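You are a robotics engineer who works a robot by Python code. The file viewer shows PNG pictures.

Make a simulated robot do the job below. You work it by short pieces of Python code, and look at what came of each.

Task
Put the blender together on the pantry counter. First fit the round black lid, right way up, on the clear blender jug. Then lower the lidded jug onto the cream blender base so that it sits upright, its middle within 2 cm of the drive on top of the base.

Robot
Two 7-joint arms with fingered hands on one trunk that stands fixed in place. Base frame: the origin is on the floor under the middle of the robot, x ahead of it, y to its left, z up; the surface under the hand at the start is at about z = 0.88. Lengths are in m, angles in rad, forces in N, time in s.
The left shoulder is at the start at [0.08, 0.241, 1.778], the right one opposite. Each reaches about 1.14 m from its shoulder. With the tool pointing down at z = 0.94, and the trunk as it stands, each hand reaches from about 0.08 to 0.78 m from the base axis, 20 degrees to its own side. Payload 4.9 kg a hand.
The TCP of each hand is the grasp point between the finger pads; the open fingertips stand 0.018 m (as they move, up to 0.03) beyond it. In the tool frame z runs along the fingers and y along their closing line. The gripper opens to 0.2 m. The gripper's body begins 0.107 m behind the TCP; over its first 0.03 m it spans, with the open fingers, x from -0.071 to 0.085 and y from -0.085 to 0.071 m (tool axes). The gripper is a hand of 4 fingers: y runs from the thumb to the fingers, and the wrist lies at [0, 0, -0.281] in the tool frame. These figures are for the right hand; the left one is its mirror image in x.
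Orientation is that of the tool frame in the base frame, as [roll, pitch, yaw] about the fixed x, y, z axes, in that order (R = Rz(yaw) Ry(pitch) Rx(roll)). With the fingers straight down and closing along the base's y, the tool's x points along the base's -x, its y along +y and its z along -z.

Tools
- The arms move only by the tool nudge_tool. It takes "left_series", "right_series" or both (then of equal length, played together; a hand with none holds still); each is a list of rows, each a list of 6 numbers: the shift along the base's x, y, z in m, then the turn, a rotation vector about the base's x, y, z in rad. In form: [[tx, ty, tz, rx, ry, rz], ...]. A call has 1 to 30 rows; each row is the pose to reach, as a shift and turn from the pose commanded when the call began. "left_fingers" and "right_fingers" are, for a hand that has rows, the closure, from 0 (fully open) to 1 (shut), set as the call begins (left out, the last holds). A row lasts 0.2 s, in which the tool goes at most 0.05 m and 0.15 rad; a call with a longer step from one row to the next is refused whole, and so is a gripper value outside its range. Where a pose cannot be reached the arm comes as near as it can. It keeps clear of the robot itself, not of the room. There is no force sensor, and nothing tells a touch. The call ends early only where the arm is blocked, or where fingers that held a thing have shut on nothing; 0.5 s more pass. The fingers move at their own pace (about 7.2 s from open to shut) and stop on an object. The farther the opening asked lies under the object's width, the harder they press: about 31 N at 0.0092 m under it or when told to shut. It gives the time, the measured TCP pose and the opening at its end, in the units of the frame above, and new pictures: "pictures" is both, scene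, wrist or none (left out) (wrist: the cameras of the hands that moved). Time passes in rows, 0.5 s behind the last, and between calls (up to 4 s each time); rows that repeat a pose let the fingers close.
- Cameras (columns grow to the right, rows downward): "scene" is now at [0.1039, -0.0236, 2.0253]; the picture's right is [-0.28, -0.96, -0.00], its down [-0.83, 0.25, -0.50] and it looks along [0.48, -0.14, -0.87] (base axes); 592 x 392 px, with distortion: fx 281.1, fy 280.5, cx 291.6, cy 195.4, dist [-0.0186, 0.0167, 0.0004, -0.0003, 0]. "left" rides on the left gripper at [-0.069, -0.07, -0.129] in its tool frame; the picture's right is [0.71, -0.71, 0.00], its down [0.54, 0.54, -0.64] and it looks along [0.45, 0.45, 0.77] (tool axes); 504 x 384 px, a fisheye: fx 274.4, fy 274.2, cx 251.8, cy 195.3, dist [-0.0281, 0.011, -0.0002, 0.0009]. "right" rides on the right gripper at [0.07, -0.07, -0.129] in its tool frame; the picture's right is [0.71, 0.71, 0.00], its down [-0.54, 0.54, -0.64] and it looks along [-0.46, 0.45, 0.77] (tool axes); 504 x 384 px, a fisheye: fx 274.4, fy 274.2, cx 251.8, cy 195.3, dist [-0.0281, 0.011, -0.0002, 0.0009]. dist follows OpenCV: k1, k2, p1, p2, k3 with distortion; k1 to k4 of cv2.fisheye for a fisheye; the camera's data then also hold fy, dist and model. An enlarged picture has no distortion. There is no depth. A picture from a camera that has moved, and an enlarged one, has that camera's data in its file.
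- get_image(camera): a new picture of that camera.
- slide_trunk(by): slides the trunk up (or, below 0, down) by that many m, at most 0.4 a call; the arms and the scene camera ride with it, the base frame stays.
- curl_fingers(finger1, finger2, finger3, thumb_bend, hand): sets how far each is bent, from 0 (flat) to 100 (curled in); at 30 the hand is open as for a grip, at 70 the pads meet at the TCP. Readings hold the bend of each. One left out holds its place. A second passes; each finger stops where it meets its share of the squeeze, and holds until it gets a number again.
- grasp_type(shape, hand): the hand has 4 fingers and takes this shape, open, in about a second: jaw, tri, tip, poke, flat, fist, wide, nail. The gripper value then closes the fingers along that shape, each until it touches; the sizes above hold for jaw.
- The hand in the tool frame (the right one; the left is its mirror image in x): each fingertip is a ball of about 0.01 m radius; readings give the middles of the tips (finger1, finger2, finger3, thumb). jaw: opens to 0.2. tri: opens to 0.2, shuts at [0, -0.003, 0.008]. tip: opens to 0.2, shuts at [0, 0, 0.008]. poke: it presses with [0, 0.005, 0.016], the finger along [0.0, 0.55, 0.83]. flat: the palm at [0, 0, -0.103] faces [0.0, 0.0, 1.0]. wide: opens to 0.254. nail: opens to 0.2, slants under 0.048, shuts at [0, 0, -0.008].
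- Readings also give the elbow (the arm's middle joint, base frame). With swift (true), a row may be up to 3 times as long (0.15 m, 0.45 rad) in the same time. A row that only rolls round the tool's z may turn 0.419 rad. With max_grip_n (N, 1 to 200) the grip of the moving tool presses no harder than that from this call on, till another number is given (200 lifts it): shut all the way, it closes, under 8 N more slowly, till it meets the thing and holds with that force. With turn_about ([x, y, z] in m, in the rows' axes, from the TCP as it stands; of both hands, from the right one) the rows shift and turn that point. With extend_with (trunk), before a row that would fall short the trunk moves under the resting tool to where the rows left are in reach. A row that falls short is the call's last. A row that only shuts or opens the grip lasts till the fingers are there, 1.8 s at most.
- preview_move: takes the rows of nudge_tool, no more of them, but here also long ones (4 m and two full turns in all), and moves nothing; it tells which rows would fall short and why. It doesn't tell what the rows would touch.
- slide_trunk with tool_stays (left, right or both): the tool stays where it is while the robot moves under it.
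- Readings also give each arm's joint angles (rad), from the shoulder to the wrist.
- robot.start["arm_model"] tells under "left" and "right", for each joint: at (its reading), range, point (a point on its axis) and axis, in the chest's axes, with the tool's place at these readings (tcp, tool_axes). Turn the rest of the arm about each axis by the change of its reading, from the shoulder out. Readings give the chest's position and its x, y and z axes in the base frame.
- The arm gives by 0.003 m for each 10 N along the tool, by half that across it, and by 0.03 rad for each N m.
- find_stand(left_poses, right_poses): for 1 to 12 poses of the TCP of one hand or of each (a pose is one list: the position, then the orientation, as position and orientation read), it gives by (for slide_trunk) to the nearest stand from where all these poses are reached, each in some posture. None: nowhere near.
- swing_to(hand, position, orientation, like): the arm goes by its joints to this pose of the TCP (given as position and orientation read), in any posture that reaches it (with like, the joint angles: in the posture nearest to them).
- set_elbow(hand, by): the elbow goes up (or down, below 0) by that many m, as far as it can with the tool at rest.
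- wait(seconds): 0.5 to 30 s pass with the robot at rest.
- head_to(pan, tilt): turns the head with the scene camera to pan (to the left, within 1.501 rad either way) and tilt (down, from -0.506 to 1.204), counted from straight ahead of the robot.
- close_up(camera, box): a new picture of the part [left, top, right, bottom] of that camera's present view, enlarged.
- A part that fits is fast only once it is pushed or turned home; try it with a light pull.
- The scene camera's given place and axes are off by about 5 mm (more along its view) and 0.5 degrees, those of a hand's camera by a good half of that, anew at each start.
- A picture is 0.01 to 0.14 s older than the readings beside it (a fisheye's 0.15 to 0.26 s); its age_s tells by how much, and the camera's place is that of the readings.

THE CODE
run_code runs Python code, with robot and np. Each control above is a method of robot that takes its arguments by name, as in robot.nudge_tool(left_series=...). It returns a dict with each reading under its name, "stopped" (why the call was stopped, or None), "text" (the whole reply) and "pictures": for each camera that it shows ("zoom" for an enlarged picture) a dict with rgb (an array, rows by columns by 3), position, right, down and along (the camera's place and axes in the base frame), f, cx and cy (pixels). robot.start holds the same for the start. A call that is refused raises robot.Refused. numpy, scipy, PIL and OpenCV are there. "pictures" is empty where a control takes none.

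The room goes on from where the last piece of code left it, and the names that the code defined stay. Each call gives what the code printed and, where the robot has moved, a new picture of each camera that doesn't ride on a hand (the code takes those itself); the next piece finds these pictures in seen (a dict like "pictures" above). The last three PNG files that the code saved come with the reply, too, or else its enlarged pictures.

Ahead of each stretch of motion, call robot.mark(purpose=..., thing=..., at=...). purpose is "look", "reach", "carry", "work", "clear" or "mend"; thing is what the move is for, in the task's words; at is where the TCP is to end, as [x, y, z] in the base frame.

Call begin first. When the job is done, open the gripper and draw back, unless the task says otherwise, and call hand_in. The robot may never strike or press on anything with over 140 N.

Request:
begin()

```text
The code runs in /workdir/runs/start0.
t: 0.0
left_position: [0.7606, 0.1792, 1.3472]
left_orientation: [3.138, -0.003, -3.141]
left_grip_width: 0.1998
left_shape: jaw
left_bend: [30.0, 30.0, 30.0, 30.0]
left_fingertips: [[-0.1106, 0.0, 0.0087], [0.0011, 0.1103, 0.0087], [0.1094, 0.0005, 0.0076], [-0.0004, -0.1097, 0.0076]]
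left_joint angles: [-0.738, 0.974, 1.159, 1.475, -0.906, -1.848, 1.059]
left_elbow: [0.3842, 0.015, 1.5416]
right_position: [0.4859, -0.3323, 1.3263]
right_orientation: [3.14, -0.001, 3.141]
right_grip_width: 0.1999
right_shape: jaw
right_bend: [30.0, 30.0, 30.0, 30.0]
right_fingertips: [[0.1085, -0.0005, 0.008], [0.0002, 0.1084, 0.008], [-0.1087, 0.0002, 0.0078], [0.0004, -0.1099, 0.0074]]
right_joint angles: [1.424, 0.941, -1.703, 2.26, 0.99, -1.866, -0.78]
right_elbow: [0.1734, -0.5884, 1.5095]
trunk travel left (down, up): [-0.796, 0.044]
chest position: [0.0067, -0.0039, 1.779]
chest axes: [[1.0, -0.0002, -0.0041], [0.0002, 1.0, 0.002], [0.0041, -0.0021, 1.0]]
head pan, tilt: [-0.288, 1.047]
at 0 s; pictures: scene
```

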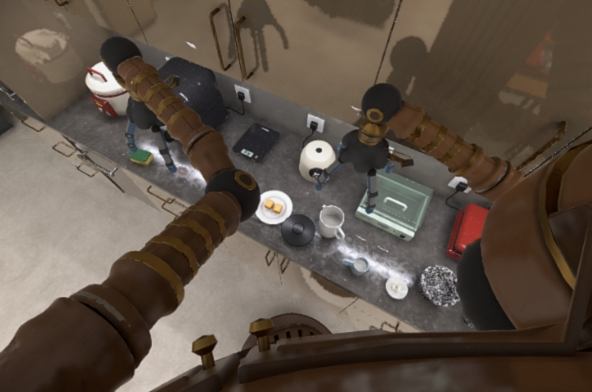

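```python
from PIL import Image
import cv2
def sv(p,name,scale=1):
    im=Image.fromarray(p['rgb'])
    if scale!=1: im=im.resize((int(im.width*scale),int(im.height*scale)),Image.LANCZOS)
    im.save(name)
print(robot.start.keys())
print(robot.start['arm_model'])
s=robot.start['pictures']['scene']
print({k:v for k,v in s.items() if k!='rgb'})
sv(s,'s.png',2.5)
z1=robot.close_up(camera='scene',box=[265,180,365,260])
print(z1['text'])
z1=z1['pictures']['zoom'];print({k:v for k,v in z1.items() if k!='rgb'},z1['rgb'].shape)
sv(z1,'z1.png',1.5)
z2=robot.close_up(camera='scene',box=[270,110,370,195])['pictures']['zoom']
sv(z2,'z2.png',1.5)
```

```text
dict_keys(['stopped', 'text', 't', 'left_position', 'left_orientation', 'left_grip_width', 'left_shape', 'left_bend', 'left_fingertips', 'left_joint angles', 'left_elbow', 'right_position', 'right_orientation', 'right_grip_width', 'right_shape', 'right_bend', 'right_fingertips', 'right_joint angles', 'right_elbow', 'trunk travel left (down, up)', 'chest position', 'chest axes', 'head pan, tilt', 'pictures', 'arm_model'])
{'left': {'at': [-0.73915, 0.97459, 1.1596, 1.4748, -0.9067, -1.84761, 1.05994], 'range': [[-1.8675, 1.8675], [-1.15192, 2.16421], [-2.56563, 2.56563], [0.03491, 2.56563], [-2.86234, 2.86234], [-2.00713, 2.00713], [-3.00197, 3.00197]], 'point': [[0.0722, 0.2448, 0.1103], [0.0727, 0.2446, 0.0], [0.155, 0.1696, -0.0749], [0.3796, 0.0166, -0.2357], [0.5124, 0.0537, -0.2233], [0.7474, 0.1859, -0.1453], [0.7479, 0.1857, -0.2153]], 'axis': [[-0.0041, 0.002, 1.0], [-0.6736, -0.7391, -0.0013], [-0.6139, 0.5586, 0.5578], [0.1079, -0.6406, 0.7603], [-0.8373, -0.4709, -0.2779], [0.4886, -0.8725, 0.0063], [-0.0073, 0.0031, 1.0]], 'slides': [False, False, False, False, False, False, False], 'tcp': [0.7494, 0.185, -0.426], 'tool_axes':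 [[-1.0, 0.0003, -0.0073], [0.0003, 1.0, -0.0031], [0.0073, -0.0031, -1.0]]}, 'right': {'at': [1.42401, 0.94056, -1.70362, 2.2602, 0.9896, -1.86628, -0.78069], 'range': [[-1.8675, 1.8675], [-1.15192, 2.16421], [-2.56563, 2.56563], [0.03491, 2.56563], [-2.86234, 2.86234], [-2.00713, 2.00713], [-3.00197, 3.00197]], 'point': [[0.0722, -0.2371, 0.1113], [0.0727, -0.2373, 0.0009], [0.0889, -0.3447, -0.0778], [0.1668, -0.586, -0.2659], [0.2848, -0.5159, -0.2486], [0.4733, -0.3249, -0.1662], [0.4738, -0.3251, -0.2362]], 'axis': [[0.0041, -0.002, -1.0], [-0.9892, -0.1463, -0.0038], [0.1206, -0.8004, -0.5872], [0.2131, -0.5569, 0.8028], [0.6714, 0.6804, 0.2937], [0.7102, -0.704, 0.0071], [0.0069, -0.0031, -1.0]], 'slides': [False, False, False, False, False, False, False], 'tcp': [0.4752, -0.3258, -0.4469], 'tool_axes': [[-1.0, 0.0003, -0.0069], [0.0004, 1.0, -0.0031], [0.0069, -0.0031, -1.0]]}}
{'position': array([ 0.1039, -0.0236,  2.0253]), 'right': array([-2.837e-01, -9.589e-01, -8.000e-04]), 'down': array([-0.8326,  0.2468, -0.4958]), 'along': array([ 0.4756, -0.14  , -0.8684]), 'f': 281.1, 'cx': 291.6, 'cy': 195.4, 'fy': 280.5, 'dist': array([-0.0186,  0.0167,  0.0004, -0.0003,  0.    ]), 'model': 'radial', 'age_s': 0.041}
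4.89 times; it has an f, cx and cy of its own
{'position': array([ 0.1039, -0.0236,  2.0253]), 'right': array([-2.837e-01, -9.589e-01, -8.000e-04]), 'down': array([-0.8326,  0.2468, -0.4958]), 'along': array([ 0.4756, -0.14  , -0.8684]), 'f': 1374.4, 'cx': 181.2, 'cy': 75.4, 'age_s': 0.041} (393, 592, 3)
at 0 s; pictures: s.png, z1.png, z2.png
```

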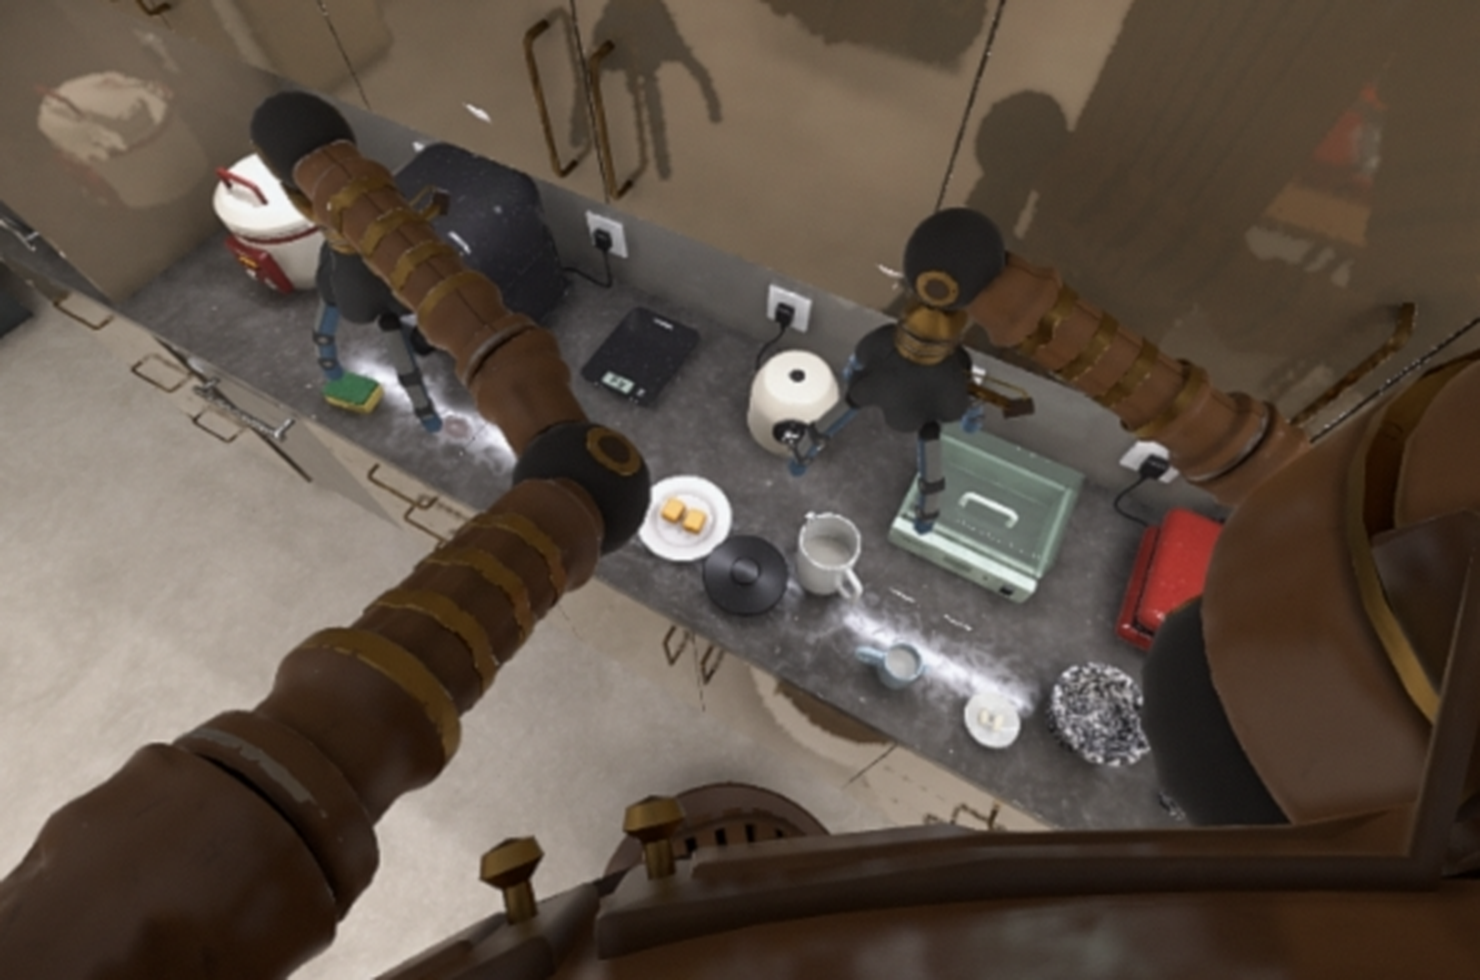

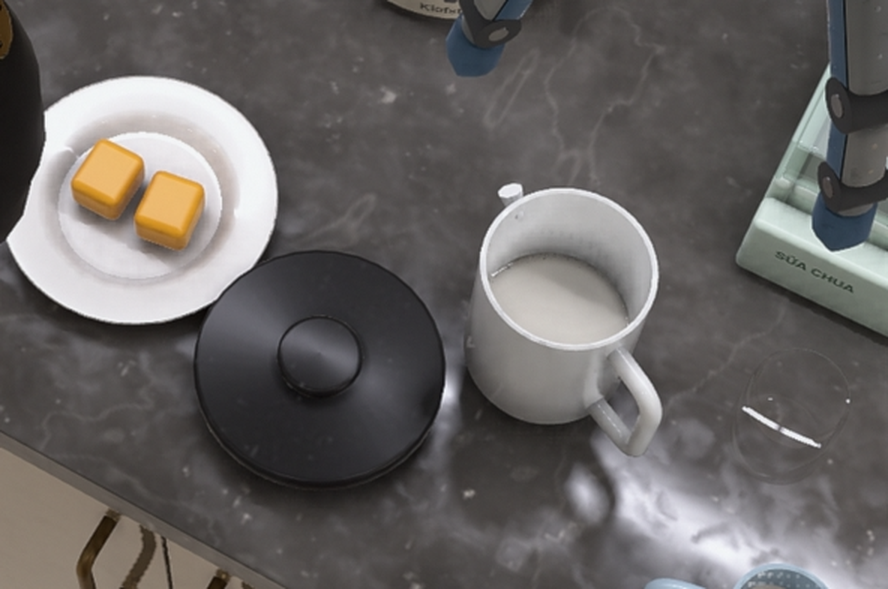

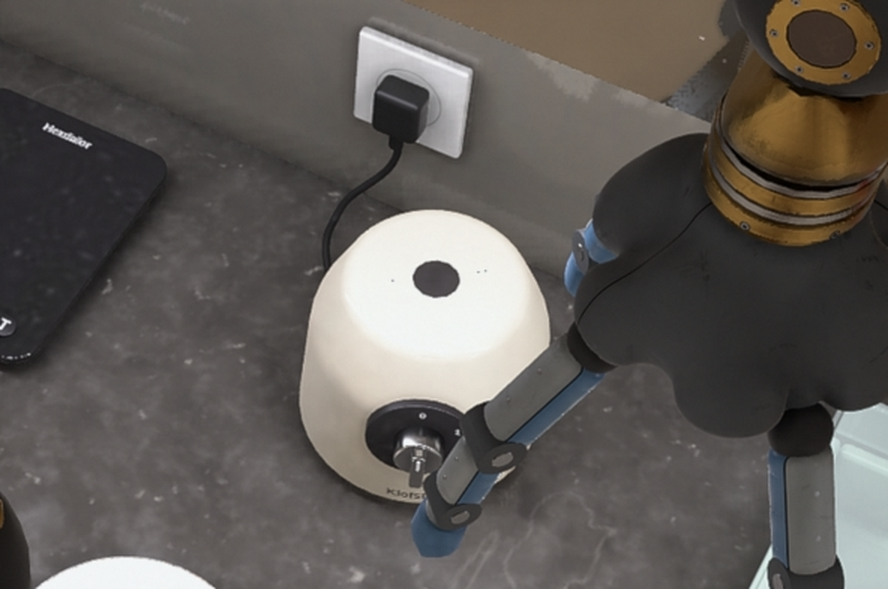

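```python
z3=robot.close_up(camera='scene',box=[320,205,420,285])['pictures']['zoom']
sv(z3,'z3.png',2)
r0=robot.get_image(camera='right')['pictures']['right']
l0=robot.get_image(camera='left')['pictures']['left']
sv(r0,'r0.png',2.5);sv(l0,'l0.png',2.5)
print({k:v for k,v in r0.items() if k!='rgb'})
print({k:v for k,v in l0.items() if k!='rgb'})
```

```text
{'position': array([ 0.4166, -0.4013,  1.4542]), 'right': array([-0.7072,  0.707 ,  0.0018]), 'down': array([0.5423, 0.5408, 0.643 ]), 'along': array([ 0.4536,  0.4557, -0.7658]), 'f': 274.4, 'cx': 251.8, 'cy': 195.3, 'fy': 274.2, 'dist': array([-0.0281,  0.011 , -0.0002,  0.0009]), 'model': 'fisheye', 'age_s': 0.205}
{'position': array([0.8305, 0.1112, 1.4769]), 'right': array([-7.073e-01, -7.069e-01, -2.000e-04]), 'down': array([-0.5403,  0.5403,  0.6451]), 'along': array([-0.4559,  0.4563, -0.7641]), 'f': 274.4, 'cx': 251.8, 'cy': 195.3, 'fy': 274.2, 'dist': array([-0.0281,  0.011 , -0.0002,  0.0009]), 'model': 'fisheye', 'age_s': 0.198}
at 0 s; pictures: z3.png, r0.png, l0.png
```

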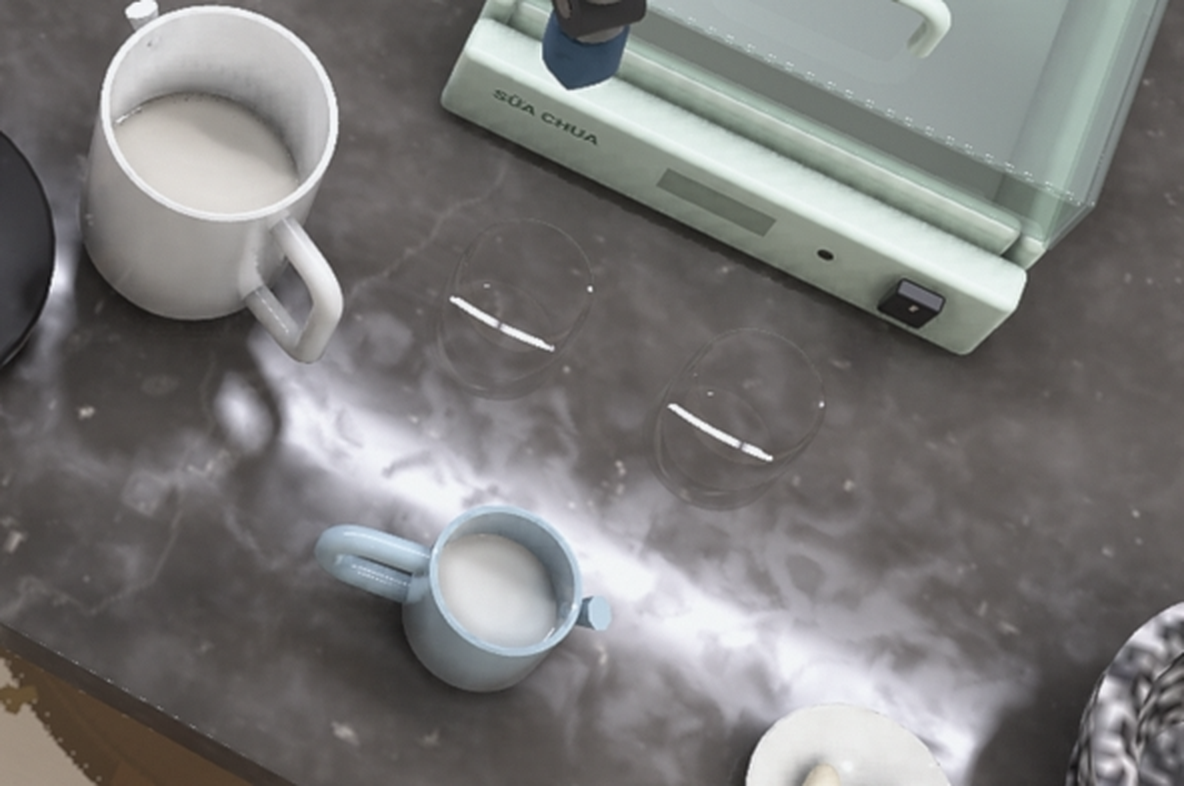

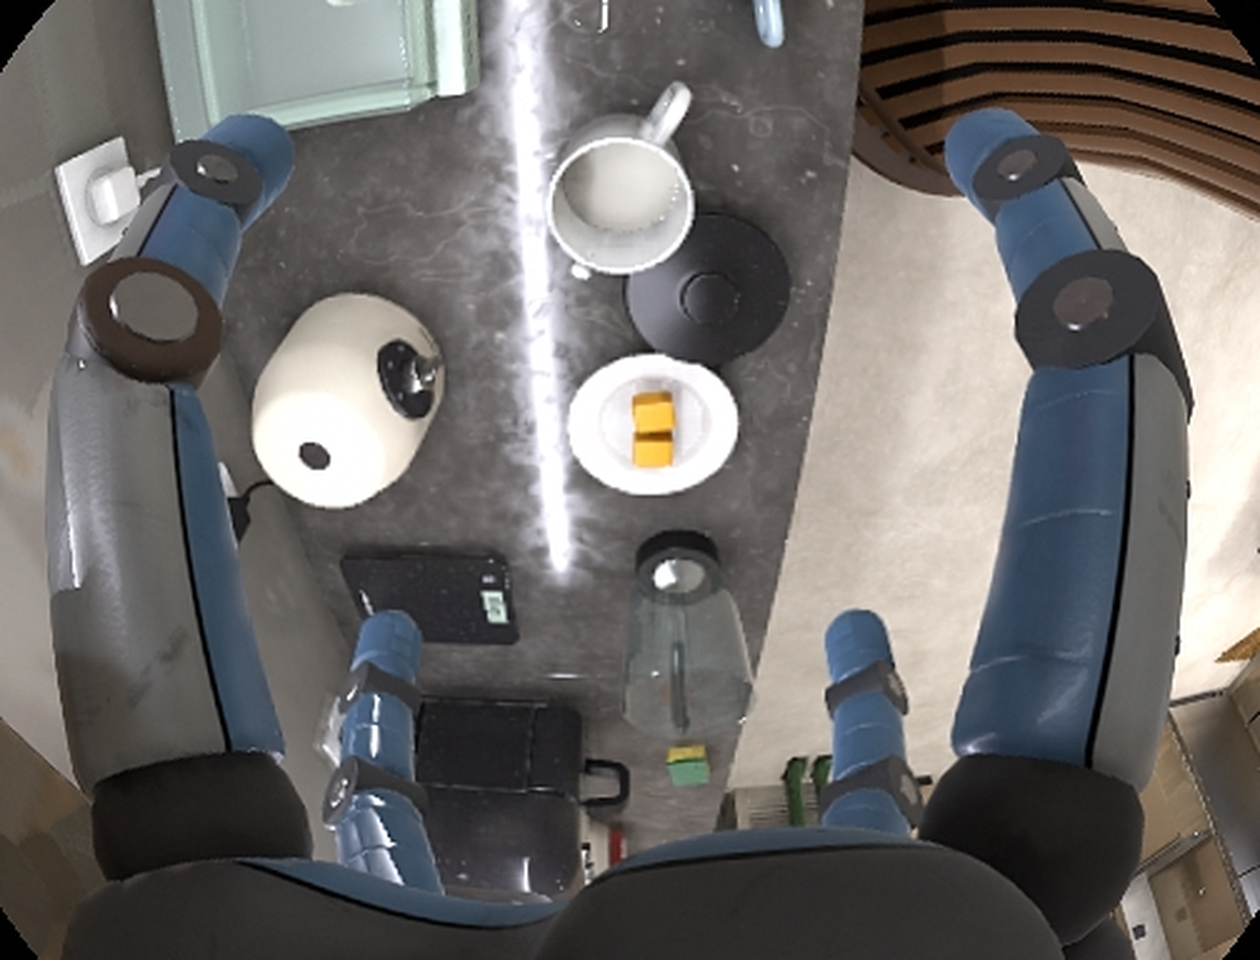

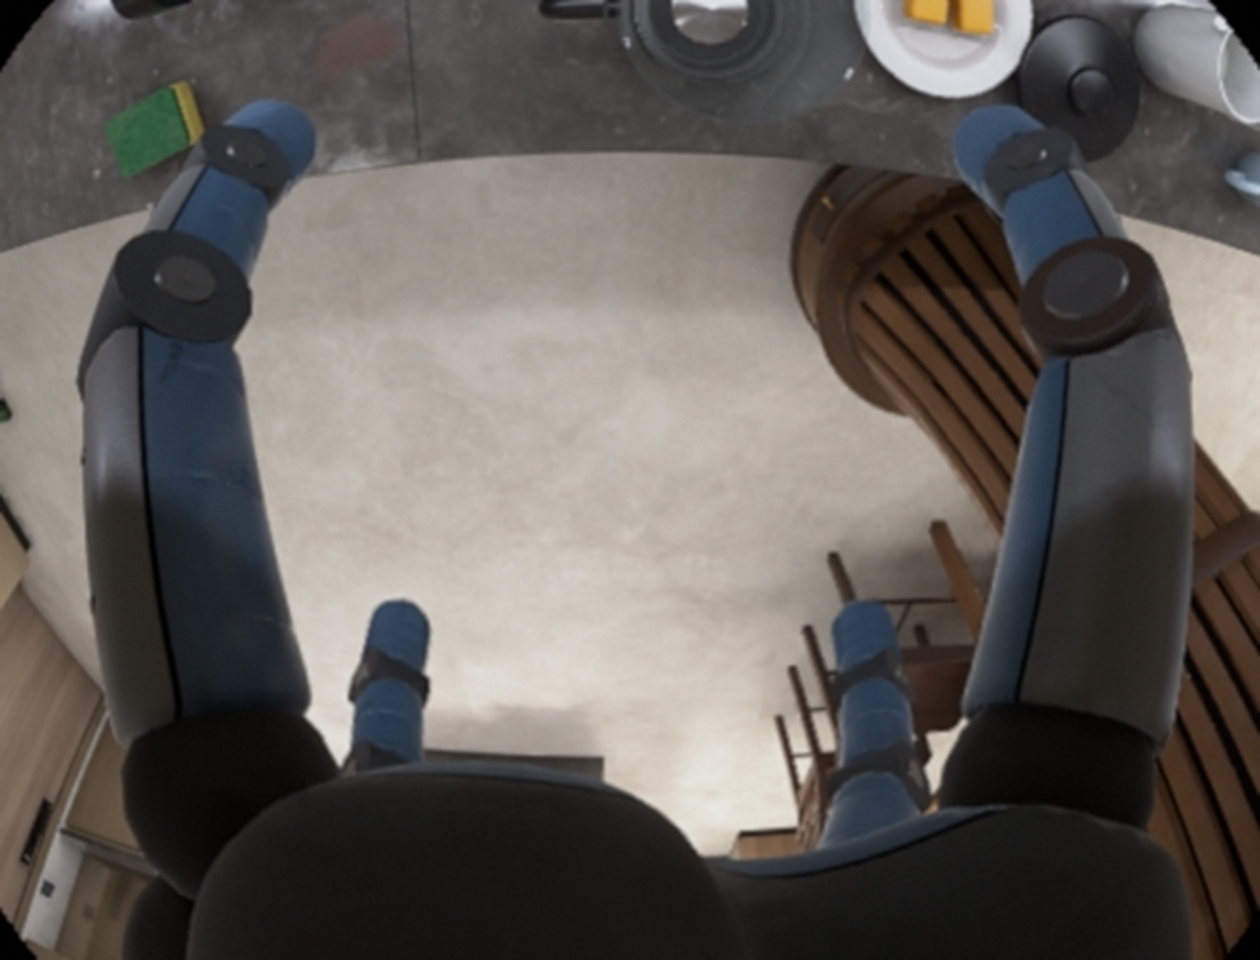

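```python
def zoom(cam,box):
    return robot.close_up(camera=cam,box=box)['pictures']['zoom']
rj=zoom('right',[215,200,335,310]); sv(rj,'rj.png',2)
print({k:v for k,v in rj.items() if k!='rgb'},rj['rgb'].shape)
lj=zoom('left',[205,0,355,80]); sv(lj,'lj.png',2)
print({k:v for k,v in lj.items() if k!='rgb'},lj['rgb'].shape)
rl=zoom('right',[235,70,335,160]); sv(rl,'rl.png',2)
print({k:v for k,v in rl.items() if k!='rgb'},rl['rgb'].shape)
```

```text
{'position': array([ 0.4166, -0.4013,  1.4542]), 'right': array([-0.7072,  0.707 ,  0.0018]), 'down': array([0.5423, 0.5408, 0.643 ]), 'along': array([ 0.4536,  0.4557, -0.7658]), 'f': 1048.8, 'cx': 151.2, 'cy': -0.4, 'age_s': 0.205} (504, 504, 3)
{'position': array([0.8305, 0.1112, 1.4769]), 'right': array([-7.073e-01, -7.069e-01, -2.000e-04]), 'down': array([-0.5403,  0.5403,  0.6451]), 'along': array([-0.4559,  0.4563, -0.7641]), 'f': 709.9, 'cx': 151.0, 'cy': 746.0, 'age_s': 0.198} (504, 504, 3)
{'position': array([ 0.4166, -0.4013,  1.4542]), 'right': array([-0.7072,  0.707 ,  0.0018]), 'down': array([0.5423, 0.5408, 0.643 ]), 'along': array([ 0.4536,  0.4557, -0.7658]), 'f': 1237.8, 'cx': 81.7, 'cy': 650.0, 'age_s': 0.205} (504, 504, 3)
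at 0 s; pictures: rj.png, lj.png, rl.png
```

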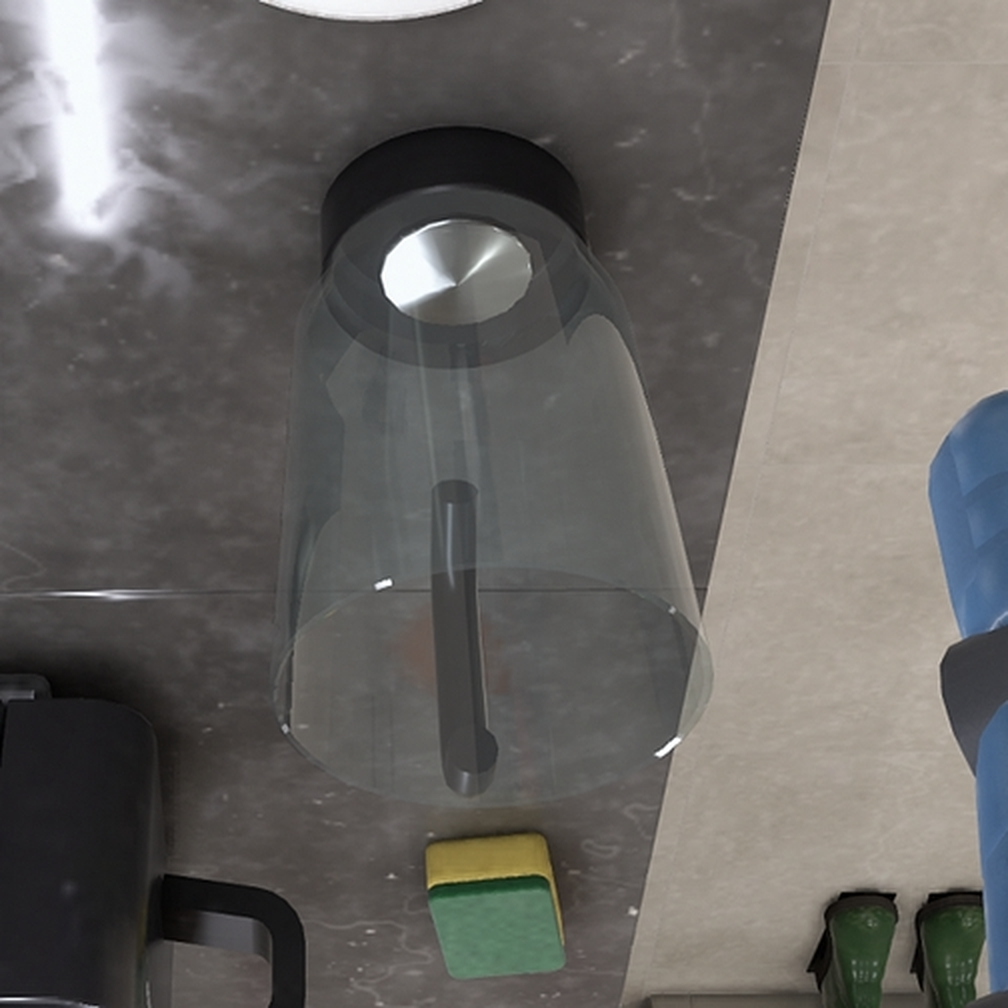

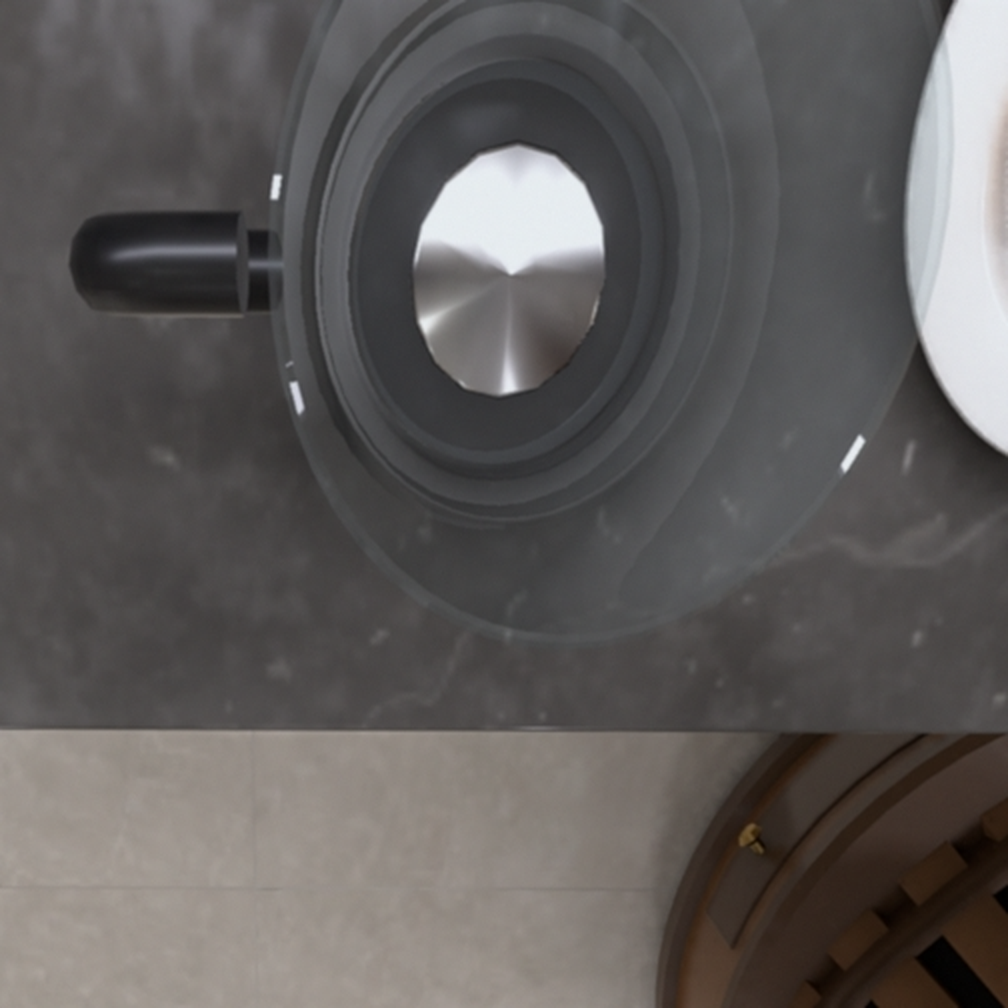

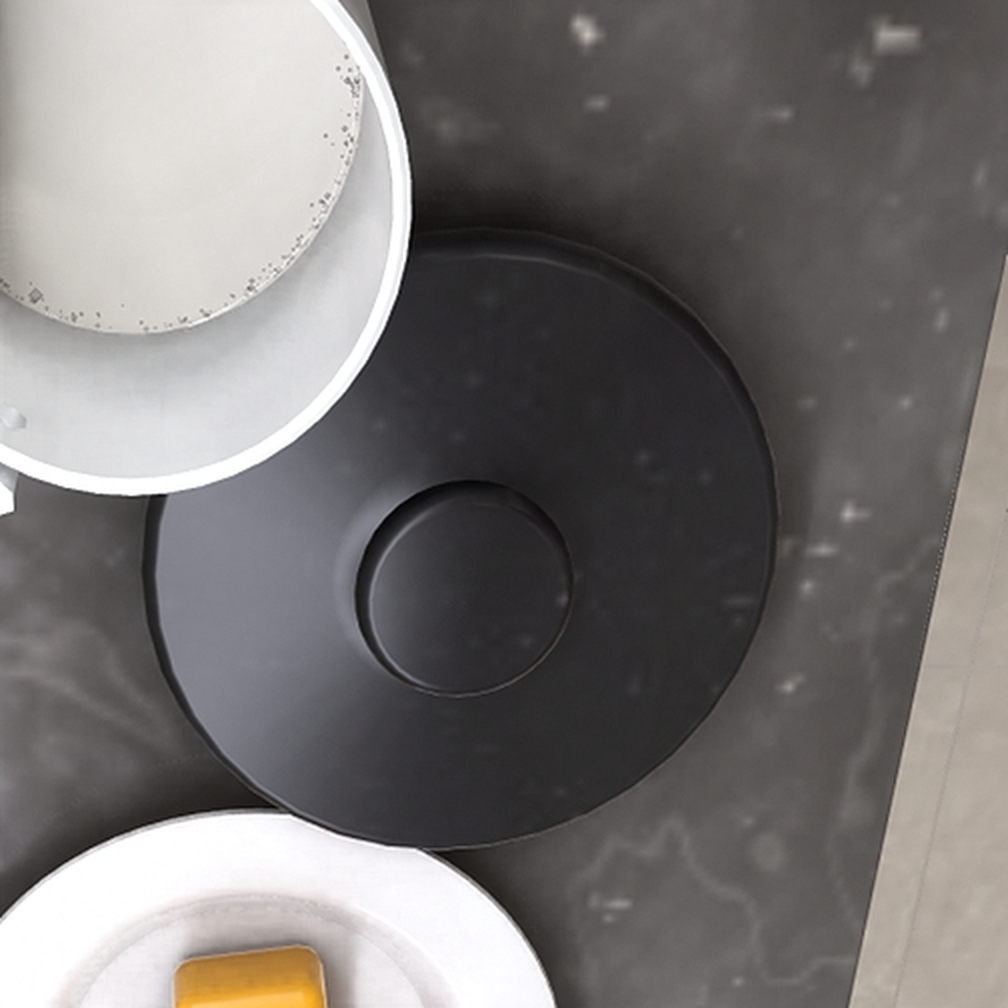

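```python
from scipy.optimize import least_squares
from scipy.spatial.transform import Rotation as Rot
np.set_printoptions(precision=4,suppress=True)
def ray(p,u,v,sc=1):
    # u,v in picture scaled by sc
    u=(u+0.5)/sc-0.5; v=(v+0.5)/sc-0.5
    fy=p.get('fy',p['f'])
    if 'dist' in p:
        K=np.array([[p['f'],0,p['cx']],[0,fy,p['cy']],[0,0,1.]])
        pt=np.array([[[u,v]]],float)
        if p['model']=='fisheye': x,y=cv2.fisheye.undistortPoints(pt,K,np.array(p['dist'],float))[0,0]
        else: x,y=cv2.undistortPoints(pt,K,np.array(p['dist'],float))[0,0]
    else: x=(u-p['cx'])/p['f']; y=(v-p['cy'])/fy
    d=x*np.array(p['right'])+y*np.array(p['down'])+np.array(p['along'])
    return np.array(p['position']),d/np.linalg.norm(d)
def onz(p,u,v,z,sc=1):
    o,d=ray(p,u,v,sc); return o+d*(z-o[2])/d[2]
def tri(*rays):
    A=np.zeros((3,3));b=np.zeros(3)
    for o,d in rays:
        M=np.eye(3)-np.outer(d,d);A+=M;b+=M@o
    x=np.linalg.solve(A,b)
    return x,np.array([np.linalg.norm(np.cross(x-o,d)) for o,d in rays])
def proj(p,X,sc=1):
    X=np.atleast_2d(X)-np.array(p['position'])
    c=np.stack([X@p['right'],X@p['down'],X@p['along']],1)
    fy=p.get('fy',p['f'])
    if 'dist' in p:
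        K=np.array([[p['f'],0,p['cx']],[0,fy,p['cy']],[0,0,1.]])
        if p['model']=='fisheye': uv=cv2.fisheye.projectPoints(c[None].astype(float),np.zeros(3),np.zeros(3),K,np.array(p['dist'],float))[0][0]
        else: uv=cv2.projectPoints(c.astype(float),np.zeros(3),np.zeros(3),K,np.array(p['dist'],float))[0][:,0]
    else: uv=np.stack([c[:,0]/c[:,2]*p['f']+p['cx'],c[:,1]/c[:,2]*fy+p['cy']],1)
    return (uv+0.5)*sc-0.5
print('blade',tri(ray(rj,456,285,2),ray(lj,511,275,2)))
print('knob',tri(ray(rl,470,596,2),ray(z1,320,354,1.5)))
ll=zoom('left',[395,0,465,70]); sv(ll,'ll.png',2)
rb=zoom('right',[90,105,190,215]); sv(rb,'rb.png',2)
sl=zoom('scene',[272,208,324,252]); sv(sl,'sl.png',2)
```

```text
blade (array([0.7919, 0.062 , 0.9157]), array([0.0032, 0.0032]))
knob (array([ 0.5392, -0.1831,  0.9276]), array([0.0051, 0.0051]))
at 0 s; pictures: ll.png, rb.png, sl.png
```

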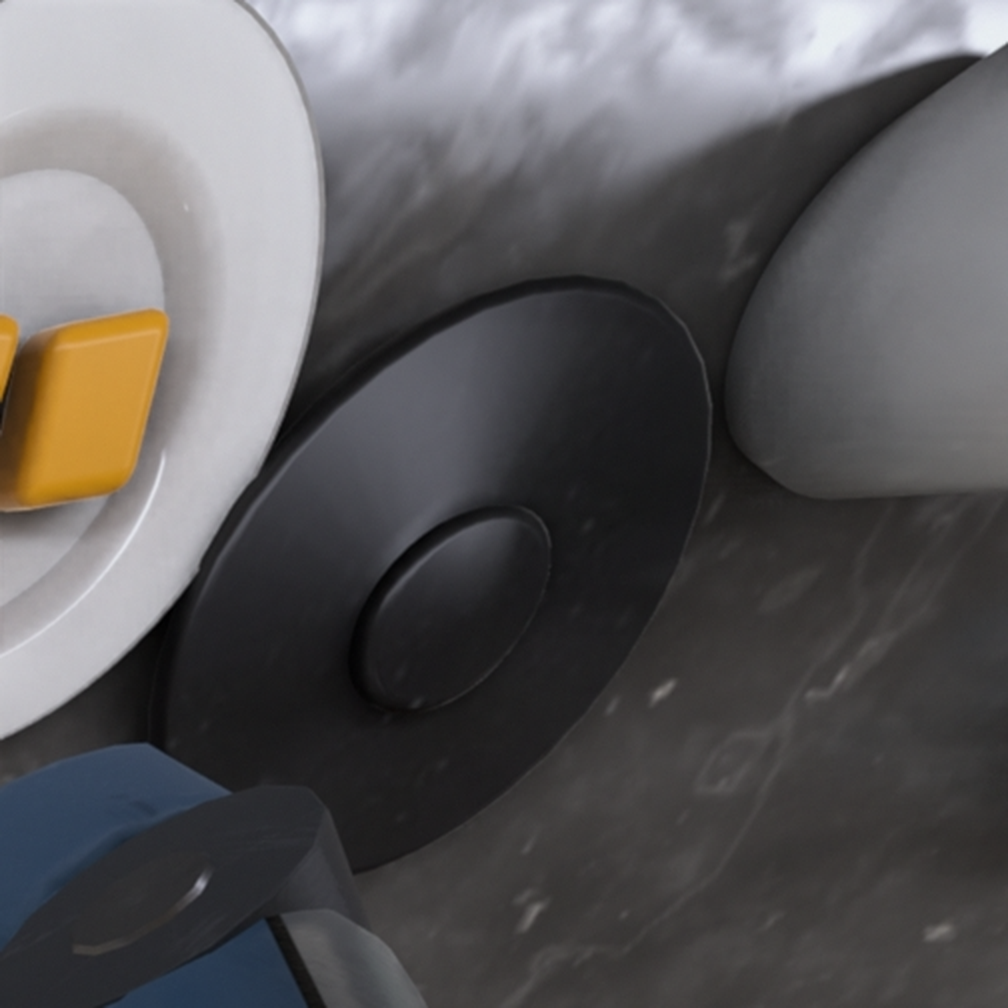

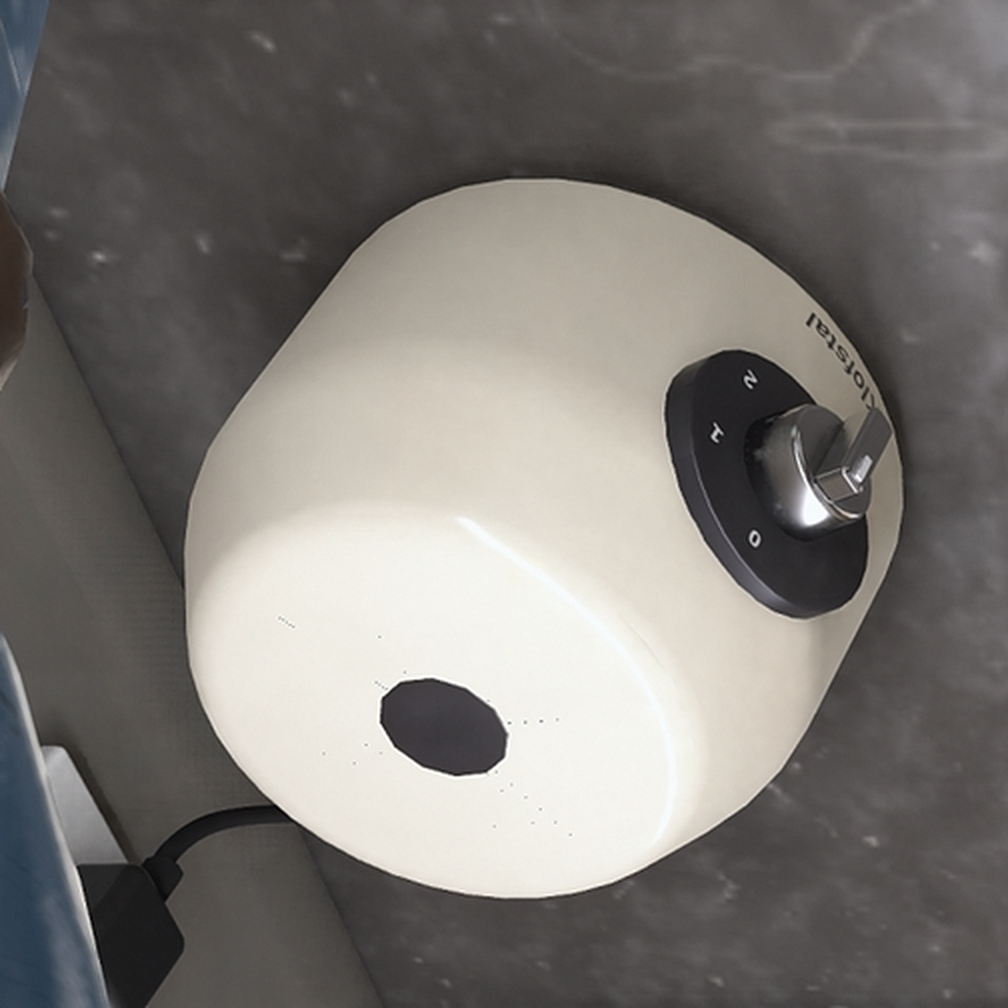

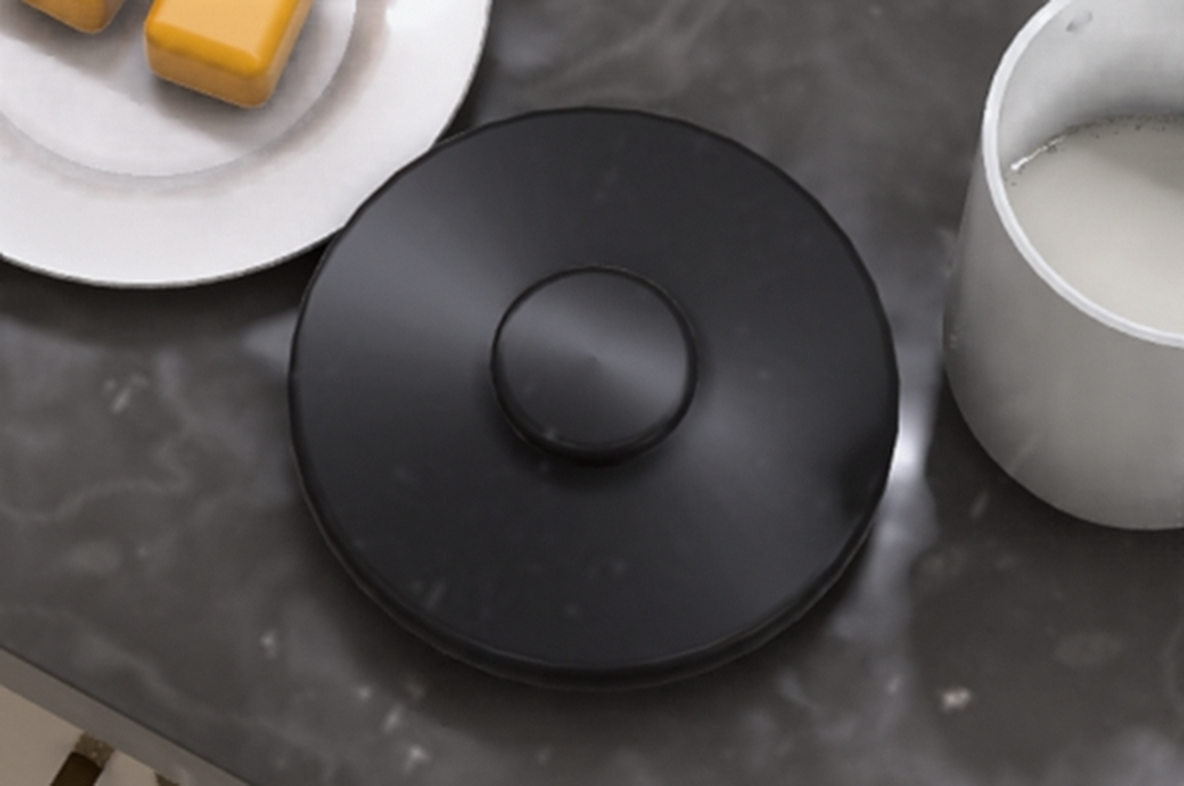

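```python
print('knob',tri(ray(rl,470,596,2),ray(sl,594,357,2),ray(ll,457,609,2)))
print('knob rl',tri(ray(rl,470,596,2),ray(ll,457,609,2)))
print('drive',tri(ray(rb,444,727,2),ray(z2,436,279,1.5)))
for n,p,pts in [('rl',rl,[(849,513),(789,686),(615,903),(822,550),(583,30),(895,36),(905,403)]),('ll',ll,[(662,691),(937,932),(531,912),(818,693)]),('sl',sl,[(955,697),(268,643),(397,717),(122,395)]),
  ('rj',rj,[(633,911),(707,589),(830,2),(624,1000)]),('lj',lj,[(253,729),(1000,733),(379,635),(917,637),(908,458)])]:
    for q in pts: print(n,q,onz(p,*q,0.88,2))
def fitcirc(P):
    P=np.array(P)[:,:2]
    A=np.c_[2*P,np.ones(len(P))];b=(P**2).sum(1)
    x=np.linalg.lstsq(A,b,rcond=None)[0];r=np.sqrt(x[2]+x[0]**2+x[1]**2)
    return x[:2],round(r,4),round(float(np.std(np.linalg.norm(P-x[:2],axis=1))),5)
rim_r=[(274,690),(284,730),(330,772),(400,798),(480,805),(560,797),(640,770),(690,730),(713,680),(705,640),(672,605),(600,577),(510,567),(440,570),(383,581),(320,614),(288,650)]
rim_l=[(322,0),(292,85),(274,186),(272,270),(290,400),(340,510),(420,598),(500,635),(570,645),(660,632),(760,572),(855,465),(915,350),(950,220),(953,120),(938,20)]
for z in [1.08,1.1,1.11,1.12,1.13,1.14,1.16]:
    print(z,fitcirc([onz(rj,*q,z,2) for q in rim_r]),fitcirc([onz(lj,*q,z,2) for q in rim_l]))
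```

```text
knob (array([ 0.5387, -0.1797,  0.9239]), array([0.005 , 0.0076, 0.0065]))
knob rl (array([ 0.5344, -0.179 ,  0.917 ]), array([0.0029, 0.0029]))
drive (array([ 0.8285, -0.3631,  1.0373]), array([0.0046, 0.0046]))
rl (849, 513) [ 0.4671 -0.1175  0.88  ]
rl (789, 686) [ 0.5038 -0.0909  0.88  ]
rl (615, 903) [ 0.5737 -0.0723  0.88  ]
rl (822, 550) [ 0.4771 -0.1145  0.88  ]
rl (583, 30) [ 0.4457 -0.2452  0.88  ]
rl (895, 36) [ 0.3997 -0.1975  0.88  ]
rl (905, 403) [ 0.4426 -0.1302  0.88  ]
ll (662, 691) [ 0.439  -0.2395  0.88  ]
ll (937, 932) [ 0.2813 -0.2969  0.88  ]
ll (531, 912) [ 0.3949 -0.1924  0.88  ]
ll (818, 693) [ 0.4012 -0.2766  0.88  ]
sl (955, 697) [ 0.456  -0.2454  0.88  ]
sl (268, 643) [ 0.5156 -0.0918  0.88  ]
sl (397, 717) [ 0.4891 -0.1164  0.88  ]
sl (122, 395) [ 0.5876 -0.0742  0.88  ]
rj (633, 911) [1.0992 0.5458 0.88  ]
rj (707, 589) [0.8778 0.329  0.88  ]
rj (830, 2) [0.6242 0.0748 0.88  ]
rj (624, 1000) [1.1723 0.627  0.88  ]
lj (253, 729) [0.7549 0.2135 0.88  ]
lj (1000, 733) [0.5537 0.0143 0.88  ]
lj (379, 635) [0.7437 0.1587 0.88  ]
lj (917, 637) [0.6045 0.0205 0.88  ]
lj (908, 458) [ 0.6545 -0.0043  0.88  ]
1.08 (array([0.8015, 0.071 ]), np.float64(0.0705), 0.00076) (array([0.7891, 0.0623]), np.float64(0.0707), 0.00043)
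1.1 (array([0.7809, 0.0457]), np.float64(0.0667), 0.00072) (array([0.7912, 0.0648]), np.float64(0.0672), 0.00041)
1.11 (array([0.7706, 0.0331]), np.float64(0.0648), 0.0007) (array([0.7922, 0.066 ]), np.float64(0.0654), 0.0004)
1.12 (array([0.7603, 0.0205]), np.float64(0.0629), 0.00068) (array([0.7932, 0.0672]), np.float64(0.0636), 0.00039)
1.13 (array([0.75  , 0.0079]), np.float64(0.061), 0.00066) (array([0.7943, 0.0685]), np.float64(0.0618), 0.00038)
1.14 (array([ 0.7398, -0.0047]), np.float64(0.0592), 0.00064) (array([0.7953, 0.0697]), np.float64(0.06), 0.00037)
1.16 (array([ 0.7192, -0.03  ]), np.float64(0.0554), 0.0006) (array([0.7974, 0.0722]), np.float64(0.0565), 0.00035)
at 0 s; pictures: none, as the robot has not moved
```

```python
N=np.array([1,-1,0])/2**.5; T=np.array([1,1,0])/2**.5; Z=np.array([0,0,1.])
def ntz(p): p=np.array(p); return np.array([p@N,p@T,p[2]])
def xyz(n,t,z): return n*N+t*T+z*Z
def line2(p,u,v,sc):
    o,d=ray(p,u,v,sc); return (o@N,o[2],(d@N)/d[2])
for q in [(355,365),(500,445),(860,625),(1020,700)]: print('light s',line2(s,*q,2.5))
for q in [(522,100),(540,340),(558,560)]: print('light r',line2(r0,*q,2.5))
a=line2(s,940,660,2.5);b=line2(r0,540,340,2.5)
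def isect(a,b):
    z=(b[0]-a[0]+a[2]*a[1]-b[2]*b[1])/(a[2]-b[2]); return a[0]+a[2]*(z-a[1]),z
n_,z_=isect(a,b);print('light',n_,2*.88-z_)
for q in [(410,0),(560,62),(690,113)]:
    print('cab edge',line2(z2,*q,1.5),[ntz(onz(z2,*q,z,1.5)) for z in (1.3,1.35,1.4,1.45)])
print('wall',ntz(onz(z2,150,100,.88,1.5)),ntz(onz(z2,330,185,.88,1.5)),ntz(onz(rb,383,1000,.88,2)),ntz(onz(rb,120,440,.88,2)))
c1=zoom('scene',[170,0,330,130]); sv(c1,'c1.png',2)
c2=zoom('scene',[300,60,560,230]); sv(c2,'c2.png',2)
c3=zoom('right',[90,200,260,384]); sv(c3,'c3.png',2)
```

```text
light s (np.float64(0.09015611460128481), np.float64(2.0253), np.float64(-0.4047546305656601))
light s (np.float64(0.09015611460128481), np.float64(2.0253), np.float64(-0.3910636058802937))
light s (np.float64(0.09015611460128481), np.float64(2.0253), np.float64(-0.38978023510649995))
light s (np.float64(0.09015611460128481), np.float64(2.0253), np.float64(-0.3958781104059522))
light r (np.float64(0.5783426363324772), np.float64(1.4542), np.float64(-0.1509304687313033))
light r (np.float64(0.5783426363324772), np.float64(1.4542), np.float64(-0.14628170422941414))
light r (np.float64(0.5783426363324772), np.float64(1.4542), np.float64(-0.14993475145404556))
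light 0.7314902326567865 1.3527360958779044
cab edge (np.float64(0.09015611460128481), np.float64(2.0253), np.float64(-0.9881474953087056)) [array([0.8069, 0.3504, 1.3   ]), array([0.7575, 0.3302, 1.35  ]), array([0.708 , 0.3099, 1.4   ]), array([0.6586, 0.2897, 1.45  ])]
cab edge (np.float64(0.09015611460128481), np.float64(2.0253), np.float64(-0.9837797500985107)) [array([0.8037, 0.2635, 1.3   ]), array([0.7545, 0.2493, 1.35  ]), array([0.7053, 0.235 , 1.4   ]), array([0.6561, 0.2208, 1.45  ])]
cab edge (np.float64(0.09015611460128481), np.float64(2.0253), np.float64(-0.9825084538718246)) [array([0.8028, 0.192 , 1.3   ]), array([0.7536, 0.1826, 1.35  ]), array([0.7045, 0.1733, 1.4   ]), array([0.6554, 0.164 , 1.45  ])]
wall [1.0234 0.6535 0.88  ] [1.013  0.4868 0.88  ] [1.0001 0.5751 0.88  ] [0.9994 0.334  0.88  ]
at 0 s; pictures: c1.png, c2.png, c3.png
```

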